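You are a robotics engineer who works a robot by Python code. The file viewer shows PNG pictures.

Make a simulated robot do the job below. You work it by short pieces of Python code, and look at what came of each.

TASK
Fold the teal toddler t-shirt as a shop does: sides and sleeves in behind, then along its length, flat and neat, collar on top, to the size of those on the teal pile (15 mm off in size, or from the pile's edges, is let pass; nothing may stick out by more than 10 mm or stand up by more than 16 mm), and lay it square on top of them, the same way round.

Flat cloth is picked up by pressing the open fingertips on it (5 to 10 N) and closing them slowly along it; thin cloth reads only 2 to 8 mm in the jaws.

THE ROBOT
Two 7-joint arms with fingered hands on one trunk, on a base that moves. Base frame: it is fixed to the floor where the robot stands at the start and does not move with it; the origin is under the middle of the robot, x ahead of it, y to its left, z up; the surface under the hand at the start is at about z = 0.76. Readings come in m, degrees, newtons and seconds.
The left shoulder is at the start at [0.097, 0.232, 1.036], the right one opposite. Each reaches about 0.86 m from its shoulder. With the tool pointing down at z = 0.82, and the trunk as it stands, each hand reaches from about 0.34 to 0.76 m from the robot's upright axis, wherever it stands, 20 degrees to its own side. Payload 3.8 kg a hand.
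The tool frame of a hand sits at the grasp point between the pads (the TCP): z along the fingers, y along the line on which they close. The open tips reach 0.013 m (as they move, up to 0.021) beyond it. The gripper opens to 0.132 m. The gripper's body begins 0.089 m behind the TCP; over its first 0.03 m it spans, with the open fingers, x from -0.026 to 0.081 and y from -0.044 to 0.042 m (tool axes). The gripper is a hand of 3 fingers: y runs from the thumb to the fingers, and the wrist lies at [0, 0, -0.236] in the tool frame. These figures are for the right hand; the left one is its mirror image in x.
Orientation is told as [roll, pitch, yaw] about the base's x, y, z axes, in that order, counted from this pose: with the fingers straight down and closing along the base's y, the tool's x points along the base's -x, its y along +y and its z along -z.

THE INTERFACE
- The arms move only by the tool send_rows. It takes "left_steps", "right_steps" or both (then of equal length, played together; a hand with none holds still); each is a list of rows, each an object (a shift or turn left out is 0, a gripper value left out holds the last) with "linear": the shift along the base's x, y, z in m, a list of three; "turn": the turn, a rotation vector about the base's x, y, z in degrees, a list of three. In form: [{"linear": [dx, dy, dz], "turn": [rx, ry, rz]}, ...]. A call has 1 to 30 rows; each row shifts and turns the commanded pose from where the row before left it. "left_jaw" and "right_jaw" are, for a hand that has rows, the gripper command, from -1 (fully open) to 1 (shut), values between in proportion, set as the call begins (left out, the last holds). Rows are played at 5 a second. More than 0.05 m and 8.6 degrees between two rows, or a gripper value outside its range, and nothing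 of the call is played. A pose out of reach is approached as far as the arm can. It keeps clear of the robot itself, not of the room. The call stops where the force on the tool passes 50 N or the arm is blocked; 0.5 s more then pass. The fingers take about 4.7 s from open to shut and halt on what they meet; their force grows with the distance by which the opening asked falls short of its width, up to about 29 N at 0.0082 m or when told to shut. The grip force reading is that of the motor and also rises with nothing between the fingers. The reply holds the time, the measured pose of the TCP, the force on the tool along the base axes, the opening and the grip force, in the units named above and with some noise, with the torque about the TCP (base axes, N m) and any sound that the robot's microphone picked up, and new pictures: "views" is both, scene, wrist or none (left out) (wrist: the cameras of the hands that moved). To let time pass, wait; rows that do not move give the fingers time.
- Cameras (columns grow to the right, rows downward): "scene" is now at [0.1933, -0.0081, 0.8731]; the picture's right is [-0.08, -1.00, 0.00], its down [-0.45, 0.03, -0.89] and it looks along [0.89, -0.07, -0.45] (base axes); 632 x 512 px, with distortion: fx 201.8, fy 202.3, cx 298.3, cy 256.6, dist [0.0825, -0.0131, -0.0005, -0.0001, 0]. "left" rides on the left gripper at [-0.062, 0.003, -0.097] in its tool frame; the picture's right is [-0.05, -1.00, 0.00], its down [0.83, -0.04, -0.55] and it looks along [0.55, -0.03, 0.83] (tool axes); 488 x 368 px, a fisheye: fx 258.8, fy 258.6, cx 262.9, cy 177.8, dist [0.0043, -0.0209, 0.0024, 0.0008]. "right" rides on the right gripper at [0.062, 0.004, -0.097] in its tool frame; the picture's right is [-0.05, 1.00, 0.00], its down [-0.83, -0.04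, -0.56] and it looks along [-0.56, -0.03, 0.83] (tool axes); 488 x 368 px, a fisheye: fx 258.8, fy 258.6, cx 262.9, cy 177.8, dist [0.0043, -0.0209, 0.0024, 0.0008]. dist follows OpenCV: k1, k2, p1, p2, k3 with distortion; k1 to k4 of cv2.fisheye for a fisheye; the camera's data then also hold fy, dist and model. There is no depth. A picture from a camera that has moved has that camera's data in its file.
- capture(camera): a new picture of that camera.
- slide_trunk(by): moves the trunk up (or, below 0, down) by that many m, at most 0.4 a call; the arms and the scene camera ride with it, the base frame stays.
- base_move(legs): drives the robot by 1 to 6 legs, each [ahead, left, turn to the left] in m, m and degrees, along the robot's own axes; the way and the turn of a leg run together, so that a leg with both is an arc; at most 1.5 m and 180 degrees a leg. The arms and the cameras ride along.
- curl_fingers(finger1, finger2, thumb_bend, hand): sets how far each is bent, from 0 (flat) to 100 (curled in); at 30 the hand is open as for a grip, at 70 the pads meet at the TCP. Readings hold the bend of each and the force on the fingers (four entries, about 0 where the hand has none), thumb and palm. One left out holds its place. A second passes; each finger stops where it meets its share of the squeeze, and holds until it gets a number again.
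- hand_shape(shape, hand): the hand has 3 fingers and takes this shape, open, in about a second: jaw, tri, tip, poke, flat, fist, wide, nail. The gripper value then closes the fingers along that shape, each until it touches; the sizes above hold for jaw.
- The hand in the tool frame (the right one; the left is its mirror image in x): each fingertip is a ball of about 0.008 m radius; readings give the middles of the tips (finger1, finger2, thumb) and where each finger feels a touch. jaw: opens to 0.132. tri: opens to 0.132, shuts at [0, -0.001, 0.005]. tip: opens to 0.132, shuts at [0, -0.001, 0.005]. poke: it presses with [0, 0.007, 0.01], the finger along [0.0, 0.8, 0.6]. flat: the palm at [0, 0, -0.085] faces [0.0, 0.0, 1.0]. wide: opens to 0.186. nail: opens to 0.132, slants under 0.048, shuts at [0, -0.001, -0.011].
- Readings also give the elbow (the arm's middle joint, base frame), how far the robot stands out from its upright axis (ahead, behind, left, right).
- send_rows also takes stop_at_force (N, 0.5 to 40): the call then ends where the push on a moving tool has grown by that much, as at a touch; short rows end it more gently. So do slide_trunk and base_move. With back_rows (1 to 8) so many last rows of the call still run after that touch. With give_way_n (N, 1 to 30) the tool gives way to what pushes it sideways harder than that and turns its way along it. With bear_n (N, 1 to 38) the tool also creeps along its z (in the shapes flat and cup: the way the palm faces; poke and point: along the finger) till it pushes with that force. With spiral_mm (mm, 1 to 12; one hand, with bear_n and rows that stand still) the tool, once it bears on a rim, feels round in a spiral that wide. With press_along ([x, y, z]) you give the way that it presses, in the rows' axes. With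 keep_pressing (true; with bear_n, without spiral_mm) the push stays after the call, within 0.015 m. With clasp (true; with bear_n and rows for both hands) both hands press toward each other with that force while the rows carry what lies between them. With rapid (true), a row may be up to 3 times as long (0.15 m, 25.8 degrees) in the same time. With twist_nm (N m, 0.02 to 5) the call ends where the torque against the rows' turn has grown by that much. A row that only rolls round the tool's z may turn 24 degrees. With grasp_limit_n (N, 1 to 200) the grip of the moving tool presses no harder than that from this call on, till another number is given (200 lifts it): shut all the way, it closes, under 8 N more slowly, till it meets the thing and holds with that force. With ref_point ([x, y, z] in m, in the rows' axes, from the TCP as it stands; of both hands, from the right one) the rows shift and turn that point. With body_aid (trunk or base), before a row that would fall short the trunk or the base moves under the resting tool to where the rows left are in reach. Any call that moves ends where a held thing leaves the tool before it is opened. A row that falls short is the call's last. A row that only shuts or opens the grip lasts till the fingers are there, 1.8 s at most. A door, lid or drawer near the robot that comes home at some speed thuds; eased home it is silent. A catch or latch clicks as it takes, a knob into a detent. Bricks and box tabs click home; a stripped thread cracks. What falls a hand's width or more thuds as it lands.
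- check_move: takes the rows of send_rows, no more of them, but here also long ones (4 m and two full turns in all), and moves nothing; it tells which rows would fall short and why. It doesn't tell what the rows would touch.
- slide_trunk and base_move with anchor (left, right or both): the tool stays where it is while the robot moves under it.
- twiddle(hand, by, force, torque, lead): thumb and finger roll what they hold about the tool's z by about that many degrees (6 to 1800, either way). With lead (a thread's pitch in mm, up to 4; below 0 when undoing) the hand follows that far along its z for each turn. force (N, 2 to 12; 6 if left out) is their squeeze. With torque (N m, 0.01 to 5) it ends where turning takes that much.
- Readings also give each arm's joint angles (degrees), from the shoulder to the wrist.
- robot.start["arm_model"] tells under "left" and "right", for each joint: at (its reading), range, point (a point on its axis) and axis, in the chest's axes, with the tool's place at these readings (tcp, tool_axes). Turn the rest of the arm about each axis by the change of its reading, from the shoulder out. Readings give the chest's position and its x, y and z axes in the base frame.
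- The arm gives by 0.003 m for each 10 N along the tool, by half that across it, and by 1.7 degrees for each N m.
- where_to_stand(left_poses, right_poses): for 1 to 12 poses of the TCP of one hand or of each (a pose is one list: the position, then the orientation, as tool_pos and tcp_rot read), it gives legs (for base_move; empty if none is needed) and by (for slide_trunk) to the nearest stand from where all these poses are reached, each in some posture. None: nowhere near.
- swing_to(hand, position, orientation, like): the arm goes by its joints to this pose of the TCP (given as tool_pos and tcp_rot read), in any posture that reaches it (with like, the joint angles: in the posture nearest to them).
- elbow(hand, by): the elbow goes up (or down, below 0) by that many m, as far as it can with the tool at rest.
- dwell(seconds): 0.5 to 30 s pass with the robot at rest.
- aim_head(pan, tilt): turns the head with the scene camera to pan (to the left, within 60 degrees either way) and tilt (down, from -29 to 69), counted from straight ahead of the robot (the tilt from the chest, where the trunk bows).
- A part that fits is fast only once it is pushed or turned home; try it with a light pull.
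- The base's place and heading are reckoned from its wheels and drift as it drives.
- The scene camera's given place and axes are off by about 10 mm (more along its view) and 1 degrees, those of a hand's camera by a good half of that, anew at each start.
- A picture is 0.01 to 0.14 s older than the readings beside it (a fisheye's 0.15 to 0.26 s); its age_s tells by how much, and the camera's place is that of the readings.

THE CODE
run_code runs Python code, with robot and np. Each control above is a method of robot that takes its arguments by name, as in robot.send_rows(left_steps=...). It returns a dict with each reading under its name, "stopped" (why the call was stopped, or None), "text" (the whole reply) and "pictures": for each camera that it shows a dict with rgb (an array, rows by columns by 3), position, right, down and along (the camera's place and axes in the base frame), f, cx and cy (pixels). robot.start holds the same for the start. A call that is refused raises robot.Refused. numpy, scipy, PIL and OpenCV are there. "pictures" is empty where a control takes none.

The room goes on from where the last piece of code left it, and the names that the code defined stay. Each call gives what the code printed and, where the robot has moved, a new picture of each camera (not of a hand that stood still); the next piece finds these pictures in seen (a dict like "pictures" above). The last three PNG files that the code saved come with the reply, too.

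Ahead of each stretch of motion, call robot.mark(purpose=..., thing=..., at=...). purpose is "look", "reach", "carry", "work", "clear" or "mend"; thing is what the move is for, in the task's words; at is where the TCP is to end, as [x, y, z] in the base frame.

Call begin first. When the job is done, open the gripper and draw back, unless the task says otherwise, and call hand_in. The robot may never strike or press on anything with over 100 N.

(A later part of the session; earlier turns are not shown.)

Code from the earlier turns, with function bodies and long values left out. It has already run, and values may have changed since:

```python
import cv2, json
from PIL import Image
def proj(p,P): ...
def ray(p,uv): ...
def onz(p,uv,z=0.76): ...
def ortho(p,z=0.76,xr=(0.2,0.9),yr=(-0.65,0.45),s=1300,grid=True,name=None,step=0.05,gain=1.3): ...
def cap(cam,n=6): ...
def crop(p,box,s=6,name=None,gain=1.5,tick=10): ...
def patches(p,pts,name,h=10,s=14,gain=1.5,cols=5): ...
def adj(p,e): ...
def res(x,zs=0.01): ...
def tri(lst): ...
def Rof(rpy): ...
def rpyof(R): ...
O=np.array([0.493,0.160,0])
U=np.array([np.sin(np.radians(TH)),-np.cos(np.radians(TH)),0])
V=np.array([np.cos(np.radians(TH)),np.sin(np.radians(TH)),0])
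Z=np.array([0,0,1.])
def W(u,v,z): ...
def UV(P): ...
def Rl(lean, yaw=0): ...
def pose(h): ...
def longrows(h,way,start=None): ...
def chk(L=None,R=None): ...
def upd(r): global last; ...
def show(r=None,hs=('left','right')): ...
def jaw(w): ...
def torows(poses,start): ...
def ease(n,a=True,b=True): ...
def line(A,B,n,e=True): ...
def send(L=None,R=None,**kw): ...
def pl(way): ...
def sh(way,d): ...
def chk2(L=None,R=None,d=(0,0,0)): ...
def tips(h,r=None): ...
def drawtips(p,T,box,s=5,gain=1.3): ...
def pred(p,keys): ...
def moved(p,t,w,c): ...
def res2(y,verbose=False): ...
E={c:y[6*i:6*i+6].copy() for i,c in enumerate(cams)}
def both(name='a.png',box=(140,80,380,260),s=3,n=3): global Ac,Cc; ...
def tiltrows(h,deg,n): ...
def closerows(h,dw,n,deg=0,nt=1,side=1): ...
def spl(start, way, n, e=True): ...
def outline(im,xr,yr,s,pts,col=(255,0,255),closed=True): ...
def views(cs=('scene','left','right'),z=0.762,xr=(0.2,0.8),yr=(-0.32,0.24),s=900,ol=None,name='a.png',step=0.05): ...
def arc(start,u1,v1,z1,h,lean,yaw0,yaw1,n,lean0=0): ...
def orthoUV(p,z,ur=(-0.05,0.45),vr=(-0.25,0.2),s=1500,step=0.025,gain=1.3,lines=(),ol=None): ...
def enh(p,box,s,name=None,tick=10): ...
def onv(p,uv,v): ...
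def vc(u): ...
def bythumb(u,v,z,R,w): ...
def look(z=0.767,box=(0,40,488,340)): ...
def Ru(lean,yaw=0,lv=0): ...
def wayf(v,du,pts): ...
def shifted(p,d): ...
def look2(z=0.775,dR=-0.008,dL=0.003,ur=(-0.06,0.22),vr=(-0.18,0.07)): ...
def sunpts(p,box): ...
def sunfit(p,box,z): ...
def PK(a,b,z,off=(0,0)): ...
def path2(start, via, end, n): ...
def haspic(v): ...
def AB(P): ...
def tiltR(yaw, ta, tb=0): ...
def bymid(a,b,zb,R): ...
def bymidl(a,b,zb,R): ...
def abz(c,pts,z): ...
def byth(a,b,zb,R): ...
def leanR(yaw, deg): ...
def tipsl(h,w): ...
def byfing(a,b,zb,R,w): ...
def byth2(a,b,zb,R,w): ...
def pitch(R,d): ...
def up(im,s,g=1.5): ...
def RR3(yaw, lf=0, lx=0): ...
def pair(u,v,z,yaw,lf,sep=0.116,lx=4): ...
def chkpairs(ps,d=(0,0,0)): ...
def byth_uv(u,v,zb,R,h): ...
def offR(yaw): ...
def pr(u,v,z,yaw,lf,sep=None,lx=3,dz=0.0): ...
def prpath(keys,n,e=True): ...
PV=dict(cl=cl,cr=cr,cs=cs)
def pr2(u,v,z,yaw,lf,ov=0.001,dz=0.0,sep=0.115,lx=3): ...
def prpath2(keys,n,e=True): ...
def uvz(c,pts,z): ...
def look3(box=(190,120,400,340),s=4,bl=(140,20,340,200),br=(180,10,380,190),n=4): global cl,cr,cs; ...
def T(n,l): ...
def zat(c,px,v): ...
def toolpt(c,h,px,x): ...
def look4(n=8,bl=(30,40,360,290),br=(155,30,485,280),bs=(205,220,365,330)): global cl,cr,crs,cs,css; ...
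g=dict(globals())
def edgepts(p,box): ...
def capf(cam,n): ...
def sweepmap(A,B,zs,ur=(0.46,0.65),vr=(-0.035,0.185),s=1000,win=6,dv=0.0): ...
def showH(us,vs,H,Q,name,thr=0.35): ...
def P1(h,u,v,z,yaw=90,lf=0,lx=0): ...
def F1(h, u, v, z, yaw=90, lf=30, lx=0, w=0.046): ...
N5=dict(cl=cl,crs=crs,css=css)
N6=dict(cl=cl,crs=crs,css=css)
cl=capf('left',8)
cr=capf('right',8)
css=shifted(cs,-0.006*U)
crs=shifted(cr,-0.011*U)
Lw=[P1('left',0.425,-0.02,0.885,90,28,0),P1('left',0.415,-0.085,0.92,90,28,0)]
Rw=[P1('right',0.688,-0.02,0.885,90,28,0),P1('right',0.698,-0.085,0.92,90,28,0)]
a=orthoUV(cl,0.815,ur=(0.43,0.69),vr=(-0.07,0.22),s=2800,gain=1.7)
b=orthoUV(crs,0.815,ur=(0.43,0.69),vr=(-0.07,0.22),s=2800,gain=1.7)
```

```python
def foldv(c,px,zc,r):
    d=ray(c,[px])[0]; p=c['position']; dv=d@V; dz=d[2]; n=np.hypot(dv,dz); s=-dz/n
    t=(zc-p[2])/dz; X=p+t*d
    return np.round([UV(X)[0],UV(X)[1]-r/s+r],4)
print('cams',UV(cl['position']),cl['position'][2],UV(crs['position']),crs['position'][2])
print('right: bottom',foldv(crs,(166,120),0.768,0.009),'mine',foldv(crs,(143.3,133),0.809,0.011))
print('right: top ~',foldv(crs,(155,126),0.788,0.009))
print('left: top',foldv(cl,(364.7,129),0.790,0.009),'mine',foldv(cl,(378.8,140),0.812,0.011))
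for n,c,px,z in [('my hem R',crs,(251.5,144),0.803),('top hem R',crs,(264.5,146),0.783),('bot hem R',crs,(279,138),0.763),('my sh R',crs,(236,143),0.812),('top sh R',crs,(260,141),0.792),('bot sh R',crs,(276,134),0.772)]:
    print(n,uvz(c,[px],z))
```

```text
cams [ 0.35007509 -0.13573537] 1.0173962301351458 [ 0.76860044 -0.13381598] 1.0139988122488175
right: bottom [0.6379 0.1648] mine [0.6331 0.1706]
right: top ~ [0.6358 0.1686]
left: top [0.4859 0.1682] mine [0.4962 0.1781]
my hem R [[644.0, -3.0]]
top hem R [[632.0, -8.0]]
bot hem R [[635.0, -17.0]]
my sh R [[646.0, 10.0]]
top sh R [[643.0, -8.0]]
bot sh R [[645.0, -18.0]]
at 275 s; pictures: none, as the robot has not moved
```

```python
def walk(n,o,d=0):
    if isinstance(o,dict):
        if 'rgb' in o and 'position' in o:
            p=np.array(o['position']); print(n,o['rgb'].shape[:2],np.round(UV(p),3),round(float(p[2]),3)); return
        if d<2:
            for k,v in list(o.items())[:40]: walk(f'{n}[{k!r}]',v,d+1)
    elif isinstance(o,(list,tuple)) and d<2 and len(o)<60:
        for i,v in enumerate(o): walk(f'{n}[{i}]',v,d+1)
for k,v in list(globals().items()):
    if not k.startswith('_'): walk(k,v)
import os, glob
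fs=sorted(glob.glob('**/*.png',recursive=True),key=os.path.getmtime); print(len(fs),fs[-40:])
```

```text
seen['scene'] (512, 632) [ 0.529 -0.319] 0.909
seen['right'] (368, 488) [ 0.77  -0.133] 1.004
seen['left'] (368, 488) [ 0.353 -0.134] 1.005
S['pictures']['scene'] (512, 632) [ 0.142 -0.313] 0.873
S['pictures']['right'] (368, 488) [ 0.32  -0.177] 1.111
S['pictures']['left'] (368, 488) [-0.022  0.014] 1.078
p (512, 632) [ 0.533 -0.311] 0.899
P0['scene'] (512, 632) [ 0.142 -0.313] 0.873
P0['right'] (368, 488) [ 0.32  -0.177] 1.111
P0['left'] (368, 488) [-0.022  0.014] 1.078
A0['scene'] (512, 632) [ 0.142 -0.313] 0.873
A0['right'] (368, 488) [ 0.32  -0.177] 1.111
A0['left'] (368, 488) [-0.022  0.014] 1.078
c (368, 488) [ 0.769 -0.134] 1.014
C0['scene'] (512, 632) [ 0.141 -0.301] 0.862
C0['right'] (368, 488) [ 0.316 -0.181] 1.117
C0['left'] (368, 488) [-0.017  0.017] 1.086
last['pictures']['scene'] (512, 632) [ 0.142 -0.313] 0.873
last['pictures']['right'] (368, 488) [ 0.32  -0.177] 1.111
last['pictures']['left'] (368, 488) [-0.022  0.014] 1.078
A1['scene'] (512, 632) [ 0.186 -0.386] 0.873
A1['right'] (368, 488) [ 0.364 -0.251] 1.111
A1['left'] (368, 488) [ 0.022 -0.06 ] 1.079
C1['scene'] (512, 632) [ 0.184 -0.375] 0.862
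C1['right'] (368, 488) [ 0.36  -0.254] 1.117
C1['left'] (368, 488) [ 0.027 -0.056] 1.086
A2['scene'] (512, 632) [ 0.186 -0.386] 0.873
A2['right'] (368, 488) [ 0.339 -0.245] 0.917
A2['left'] (368, 488) [-0.045 -0.133] 0.917
C2['scene'] (512, 632) [ 0.184 -0.375] 0.862
C2['right'] (368, 488) [ 0.341 -0.25 ] 0.923
C2['left'] (368, 488) [-0.049 -0.128] 0.924
OB[0][1] (512, 632) [ 0.142 -0.313] 0.873
OB[1][1] (368, 488) [ 0.32  -0.177] 1.111
OB[2][1] (368, 488) [-0.022  0.014] 1.078
OB[3][1] (368, 488) [-0.045 -0.133] 0.917
OB[4][1] (368, 488) [ 0.339 -0.245] 0.917
OB[5][1] (368, 488) [ 0.364 -0.251] 1.111
OB[6][1] (368, 488) [ 0.022 -0.06 ] 1.079
OB[7][1] (512, 632) [ 0.186 -0.386] 0.873
g['seen']['scene'] (512, 632) [ 0.529 -0.319] 0.909
g['seen']['right'] (368, 488) [0.69  0.085] 0.915
g['seen']['left'] (368, 488) [0.431 0.086] 0.916
g['p'] (512, 632) [ 0.529 -0.319] 0.908
g['P0']['scene'] (512, 632) [ 0.142 -0.313] 0.873
g['P0']['right'] (368, 488) [ 0.32  -0.177] 1.111
g['P0']['left'] (368, 488) [-0.022  0.014] 1.078
g['A0']['scene'] (512, 632) [ 0.142 -0.313] 0.873
g['A0']['right'] (368, 488) [ 0.32  -0.177] 1.111
g['A0']['left'] (368, 488) [-0.022  0.014] 1.078
g['C0']['scene'] (512, 632) [ 0.141 -0.301] 0.862
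g['C0']['right'] (368, 488) [ 0.316 -0.181] 1.117
g['C0']['left'] (368, 488) [-0.017  0.017] 1.086
Ac['scene'] (512, 632) [ 0.529 -0.319] 0.908
Ac['right'] (368, 488) [ 0.687 -0.065] 1.077
Ac['left'] (368, 488) [ 0.429 -0.066] 1.083
Cc['scene'] (512, 632) [ 0.194 -0.331] 0.899
Cc['right'] (368, 488) [ 0.067 -0.159] 0.905
Cc['left'] (368, 488) [-0.078  0.001] 0.935
Aprev (512, 632) [ 0.186 -0.386] 0.874
Q1 (368, 488) [ 0.365 -0.26 ] 1.121
Q0 (368, 488) [ 0.321 -0.186] 1.121
S0 (512, 632) [ 0.191 -0.339] 0.91
S1 (512, 632) [ 0.19  -0.339] 0.91
Cstrip['scene'] (512, 632) [ 0.194 -0.331] 0.899
Cstrip['right'] (368, 488) [ 0.403 -0.065] 0.911
Cstrip['left'] (368, 488) [-0.031 -0.065] 0.913
B0['scene'] (512, 632) [ 0.19  -0.339] 0.91
B0['right'] (368, 488) [ 0.212 -0.088] 0.889
B0['left'] (368, 488) [-0.098 -0.043] 0.875
cl (368, 488) [ 0.35  -0.136] 1.017
cr (368, 488) [ 0.78  -0.134] 1.014
cs (512, 632) [ 0.533 -0.311] 0.9
M0['cl'] (368, 488) [-0.098 -0.05 ] 0.881
M0['cr'] (368, 488) [ 0.198 -0.084] 0.871
M0['cs'] (512, 632) [ 0.194 -0.331] 0.898
M1['cl'] (368, 488) [-0.102 -0.047] 0.912
M1['cr'] (368, 488) [ 0.198 -0.084] 0.871
M1['cs'] (512, 632) [ 0.194 -0.331] 0.899
M2['cl'] (368, 488) [-0.109 -0.075] 0.919
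M2['cr'] (368, 488) [ 0.208 -0.086] 0.916
M2['cs'] (512, 632) [ 0.194 -0.331] 0.899
M3['cl'] (368, 488) [-0.078  0.001] 0.935
M3['cr'] (368, 488) [ 0.052 -0.167] 0.926
M3['cs'] (512, 632) [ 0.194 -0.331] 0.898
M4['cl'] (368, 488) [-0.078  0.001] 0.935
M4['cr'] (368, 488) [ 0.067 -0.159] 0.905
M4['cs'] (512, 632) [ 0.194 -0.331] 0.899
M5['cl'] (368, 488) [-0.051  0.034] 0.923
M5['cr'] (368, 488) [ 0.069 -0.159] 0.919
M5['cs'] (512, 632) [ 0.194 -0.331] 0.9
crs (368, 488) [ 0.769 -0.134] 1.014
M6['cl'] (368, 488) [-0.039  0.044] 0.913
M6['cr'] (368, 488) [ 0.079 -0.152] 0.889
M6['cs'] (512, 632) [ 0.194 -0.331] 0.9
M7['cl'] (368, 488) [-0.071  0.048] 0.948
M7['cr'] (368, 488) [ 0.058 -0.162] 0.944
M7['cs'] (512, 632) [ 0.194 -0.331] 0.899
PV['cl'] (368, 488) [ 0.442 -0.094] 1.093
PV['cr'] (368, 488) [ 0.716 -0.093] 1.09
PV['cs'] (512, 632) [ 0.533 -0.311] 0.899
css (512, 632) [ 0.527 -0.311] 0.9
l[0][0] (368, 488) [0.43 0.09] 0.963
l[1][0] (368, 488) [0.689 0.093] 0.961
l[2][0] (512, 632) [ 0.527 -0.311] 0.898
M['cl'] (368, 488) [-0.071  0.048] 0.948
M['cr'] (368, 488) [ 0.058 -0.162] 0.944
M['cs'] (512, 632) [ 0.194 -0.331] 0.899
N1['cl'] (368, 488) [0.427 0.076] 0.959
N1['crs'] (368, 488) [0.688 0.076] 0.954
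N1['css'] (512, 632) [ 0.527 -0.311] 0.9
A (368, 488) [0.421 0.073] 0.952
B (368, 488) [0.696 0.075] 0.946
N2['cl'] (368, 488) [0.421 0.073] 0.926
N2['crs'] (368, 488) [0.696 0.075] 0.921
N2['css'] (512, 632) [ 0.527 -0.311] 0.899
N3['cl'] (368, 488) [0.421 0.073] 0.952
N3['crs'] (368, 488) [0.696 0.075] 0.946
N3['css'] (512, 632) [ 0.527 -0.311] 0.899
N4['cl'] (368, 488) [0.428 0.003] 0.953
N4['crs'] (368, 488) [0.7   0.005] 0.949
N4['css'] (512, 632) [ 0.527 -0.311] 0.9
N5['cl'] (368, 488) [0.43 0.09] 0.963
N5['crs'] (368, 488) [0.689 0.093] 0.961
N5['css'] (512, 632) [ 0.527 -0.311] 0.898
N6['cl'] (368, 488) [0.369 0.018] 0.926
N6['crs'] (368, 488) [0.75  0.021] 0.923
N6['css'] (512, 632) [ 0.527 -0.311] 0.899
3129 ['pics/1781_left.png', 'pics/1961_scene.png', 'pics/792_left.png', 'pics/3012_left.png', 'pics/738_left.png', 'pics/1571_scene.png', 'pics/683_scene.png', 'pics/1793_scene.png', 'pics/2941_left.png', 'pics/930_scene.png', 'pics/2814_right.png', 'pics/871_left.png', 'pics/061_left.png', 'pics/3035_scene.png', 'pics/1764_left.png', 'pics/2906_right.png', 'pics/1487_left.png', 'pics/1754_left.png', 'pics/2262_left.png', 'pics/2197_left.png', 'pics/084_left.png', 'pics/1083_left.png', 'pics/2897_right.png', 'pics/1979_right.png', 'pics/501_left.png', 'pics/2135_left.png', 'scene0.png', 'right0.png', 'left0.png', 'o_scene.png', 'o_right.png', 'o_left.png', 'p_scene.png', 'p_right.png', 'p_left.png', 'now.png', 'c.png', 'o.png', 'a.png', 'b.png']
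at 275 s; pictures: none, as the robot has not moved
```

```python
def side(c,u,vr=(0.10,0.22),zr=(0.75,0.84),s=5000,gain=2.2):
    vs=vr[0]+np.arange(int((vr[1]-vr[0])*s))/s; zs=zr[1]-np.arange(int((zr[1]-zr[0])*s))/s
    Zz,Vv=np.meshgrid(zs,vs,indexing='ij')
    P=O+u*U+Vv[...,None]*V+Zz[...,None]*Z
    uv=proj(c,P).astype(np.float32)
    im=np.clip(cv2.remap(c['rgb'],uv[...,0],uv[...,1],cv2.INTER_CUBIC)*gain,0,255).astype(np.uint8)
    ov=im.copy()
    for v in np.arange(vr[0],vr[1],0.01): x=int(round((v-vr[0])*s)); cv2.line(ov,(x,0),(x,im.shape[0]),(255,255,0),1)
    for z in np.arange(zr[0],zr[1],0.01): y=int(round((zr[1]-z)*s)); cv2.line(ov,(0,y),(im.shape[1],y),(255,255,0),1)
    im=cv2.addWeighted(im,0.75,ov,0.25,0)
    for v in np.arange(vr[0],vr[1],0.01): cv2.putText(im,f'{v*1000:.0f}',(int((v-vr[0])*s)+2,12),0,0.4,(255,0,0),1)
    for z in np.arange(zr[0],zr[1],0.01): cv2.putText(im,f'{z*1000:.0f}',(2,int((zr[1]-z)*s)-2),0,0.4,(255,0,0),1)
    return im
rows=[]
for N in (N5,N6,dict(cl=cl,crs=crs)):
    rows.append(np.hstack([side(N['cl'],0.480),side(N['crs'],0.640)]))
Image.fromarray(np.vstack(rows)).save('o.png')
a=[np.hstack([orthoUV(N['cl'],0.812,ur=(0.43,0.69),vr=(-0.05,0.22),s=2200,gain=1.7),orthoUV(N['crs'],0.812,ur=(0.43,0.69),vr=(-0.05,0.22),s=2200,gain=1.7)]) for N in (N5,N6)]
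Image.fromarray(np.vstack(a)).save('a.png')
```

```text
at 275 s; pictures: o.png, a.png
```

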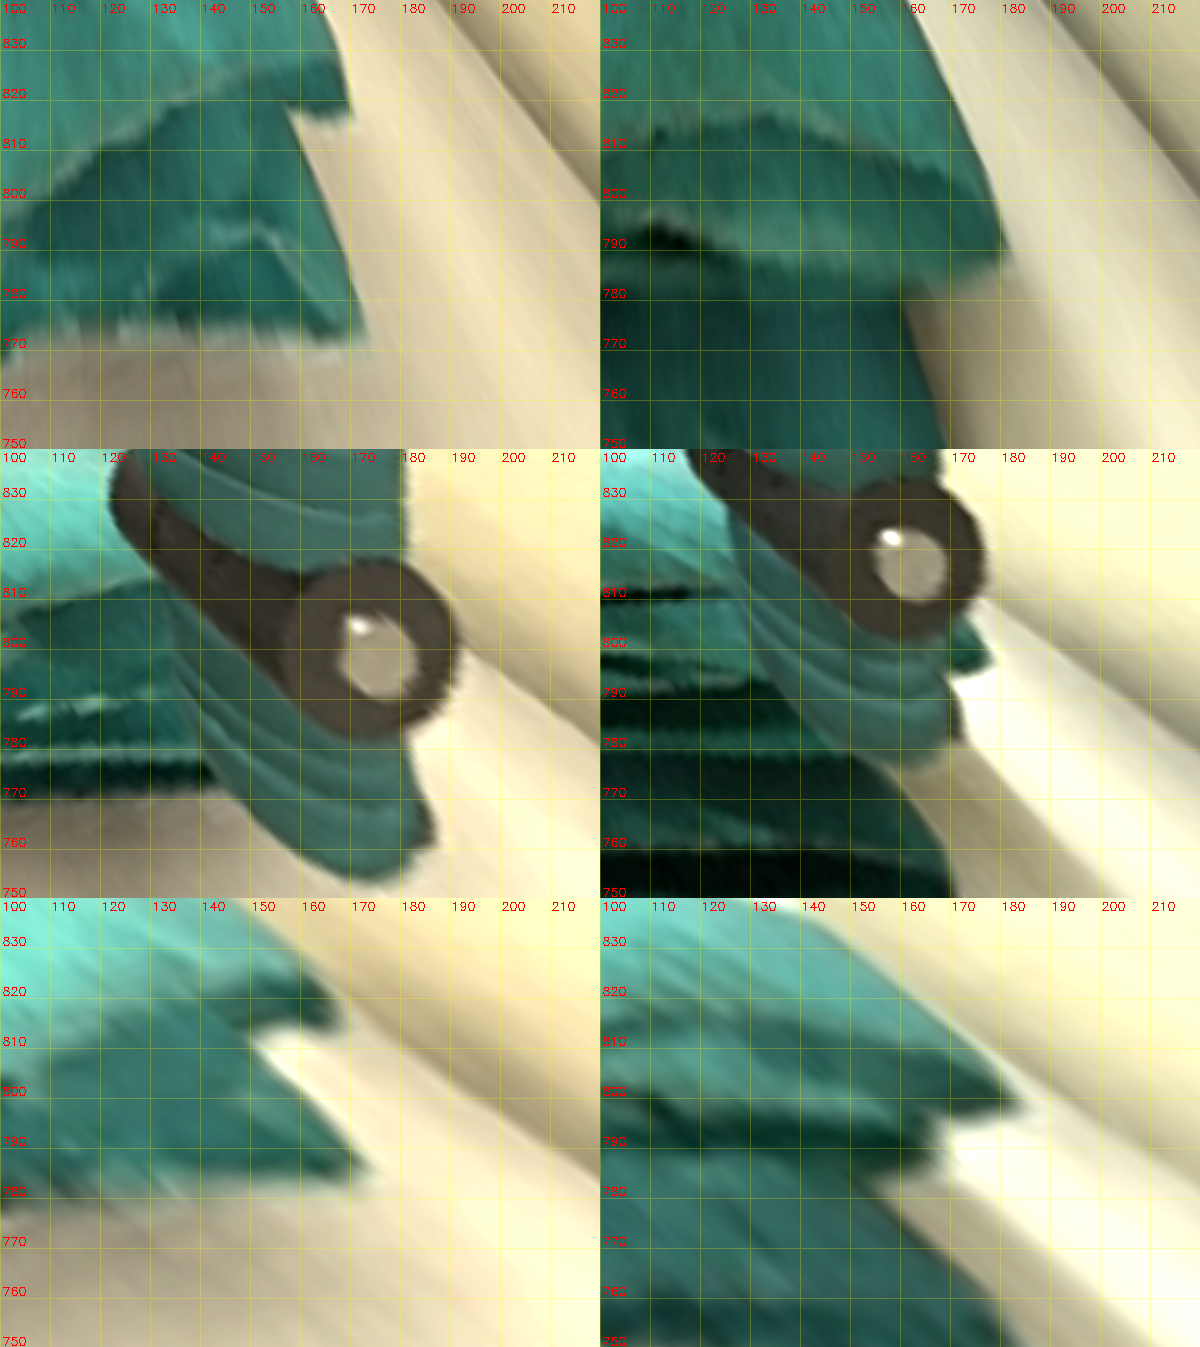

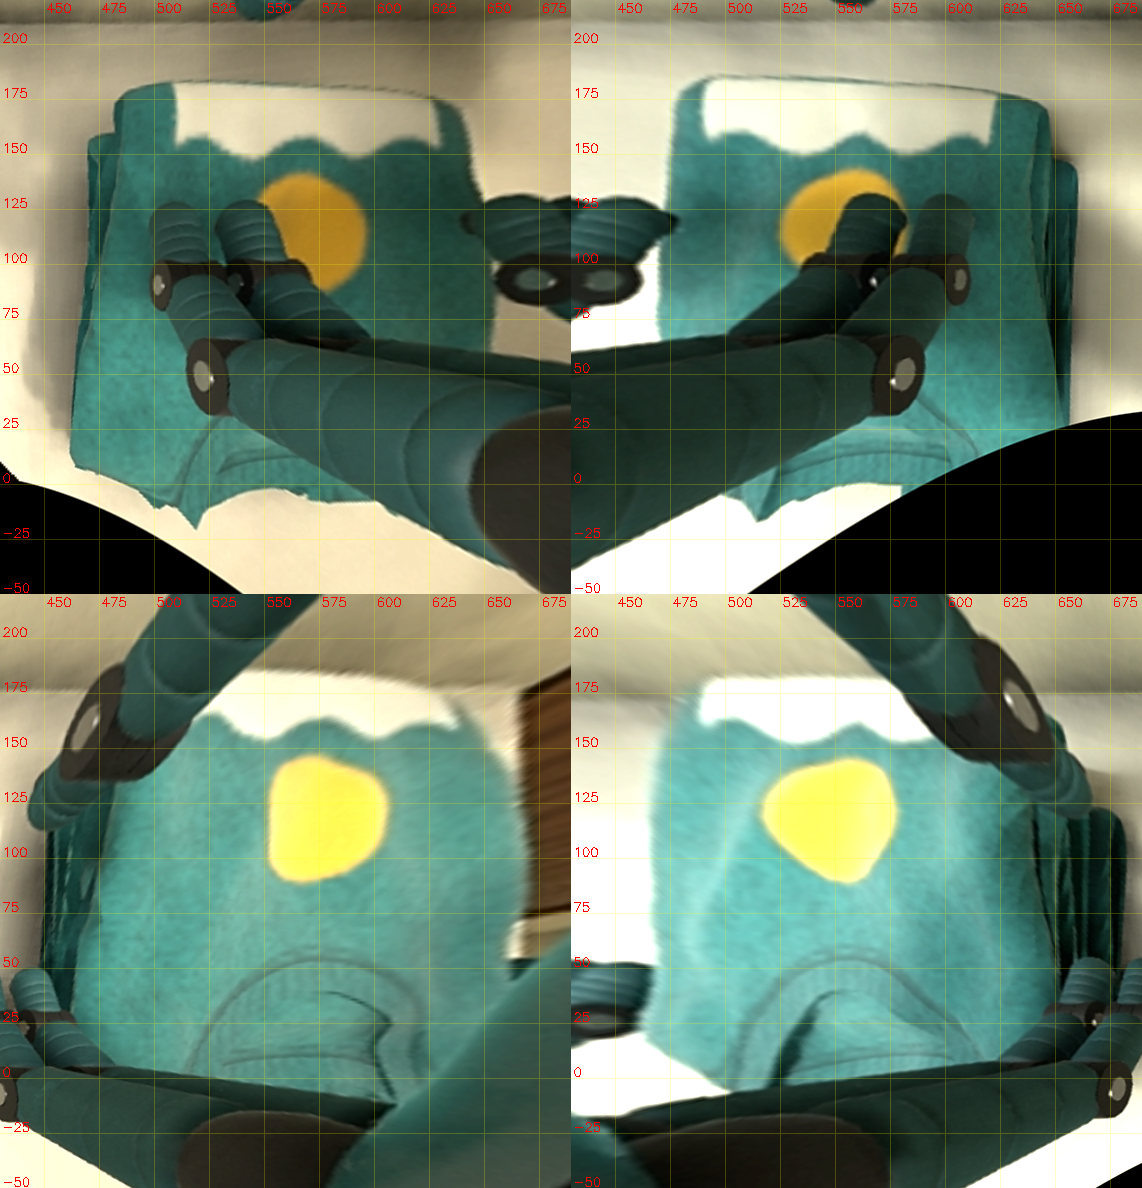

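```python
a=orthoUV(PV['cl'],0.793,ur=(0.43,0.69),vr=(-0.07,0.22),s=2800,gain=1.7); b=orthoUV(shifted(PV['cr'],-0.011*U),0.793,ur=(0.43,0.69),vr=(-0.07,0.22),s=2800,gain=1.7)
Image.fromarray(np.hstack([a,b])).save('o.png')
G=g['seen']
gl=adj(G['left'],E['left']); gr=shifted(adj(G['right'],E['right']),-0.011*U)
a=orthoUV(gl,0.812,ur=(0.43,0.69),vr=(0.05,0.22),s=2800,gain=1.7); b=orthoUV(gr,0.812,ur=(0.43,0.69),vr=(0.05,0.22),s=2800,gain=1.7)
Image.fromarray(np.hstack([a,b])).save('a.png')
```

```text
at 275 s; pictures: o.png, a.png
```

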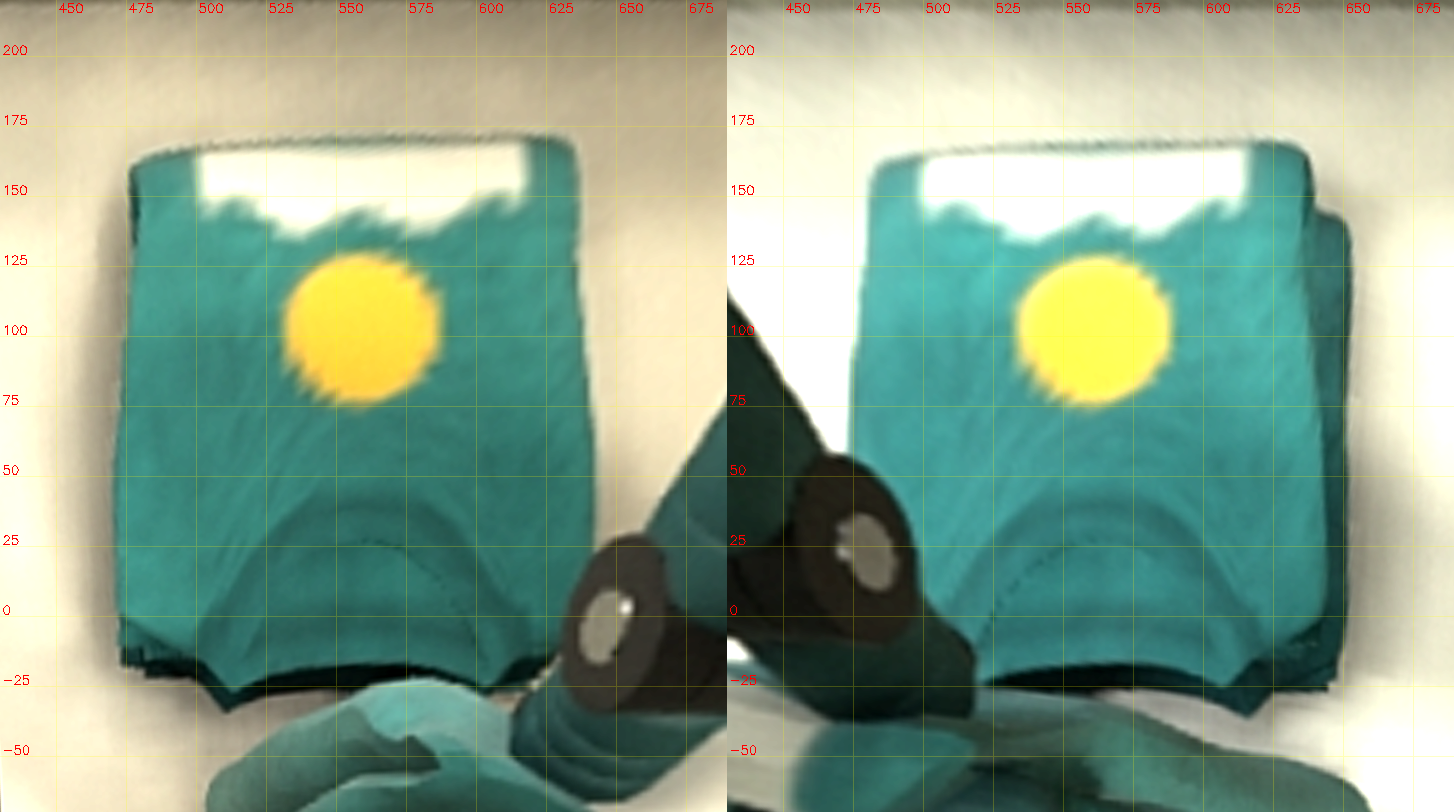

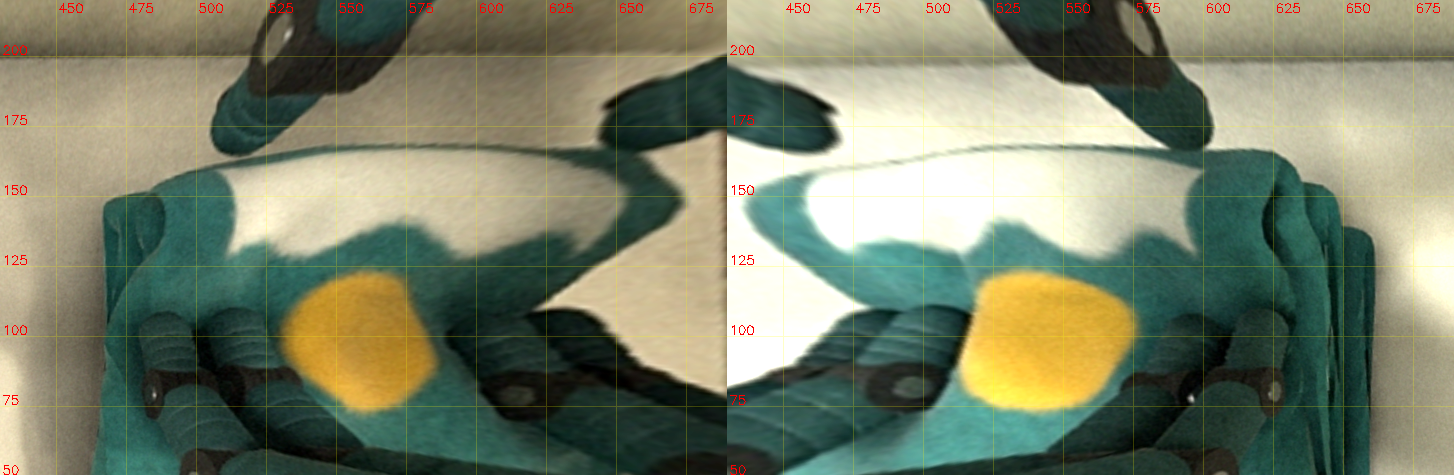

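Request:
hand_in()

```text
Handed in.
```

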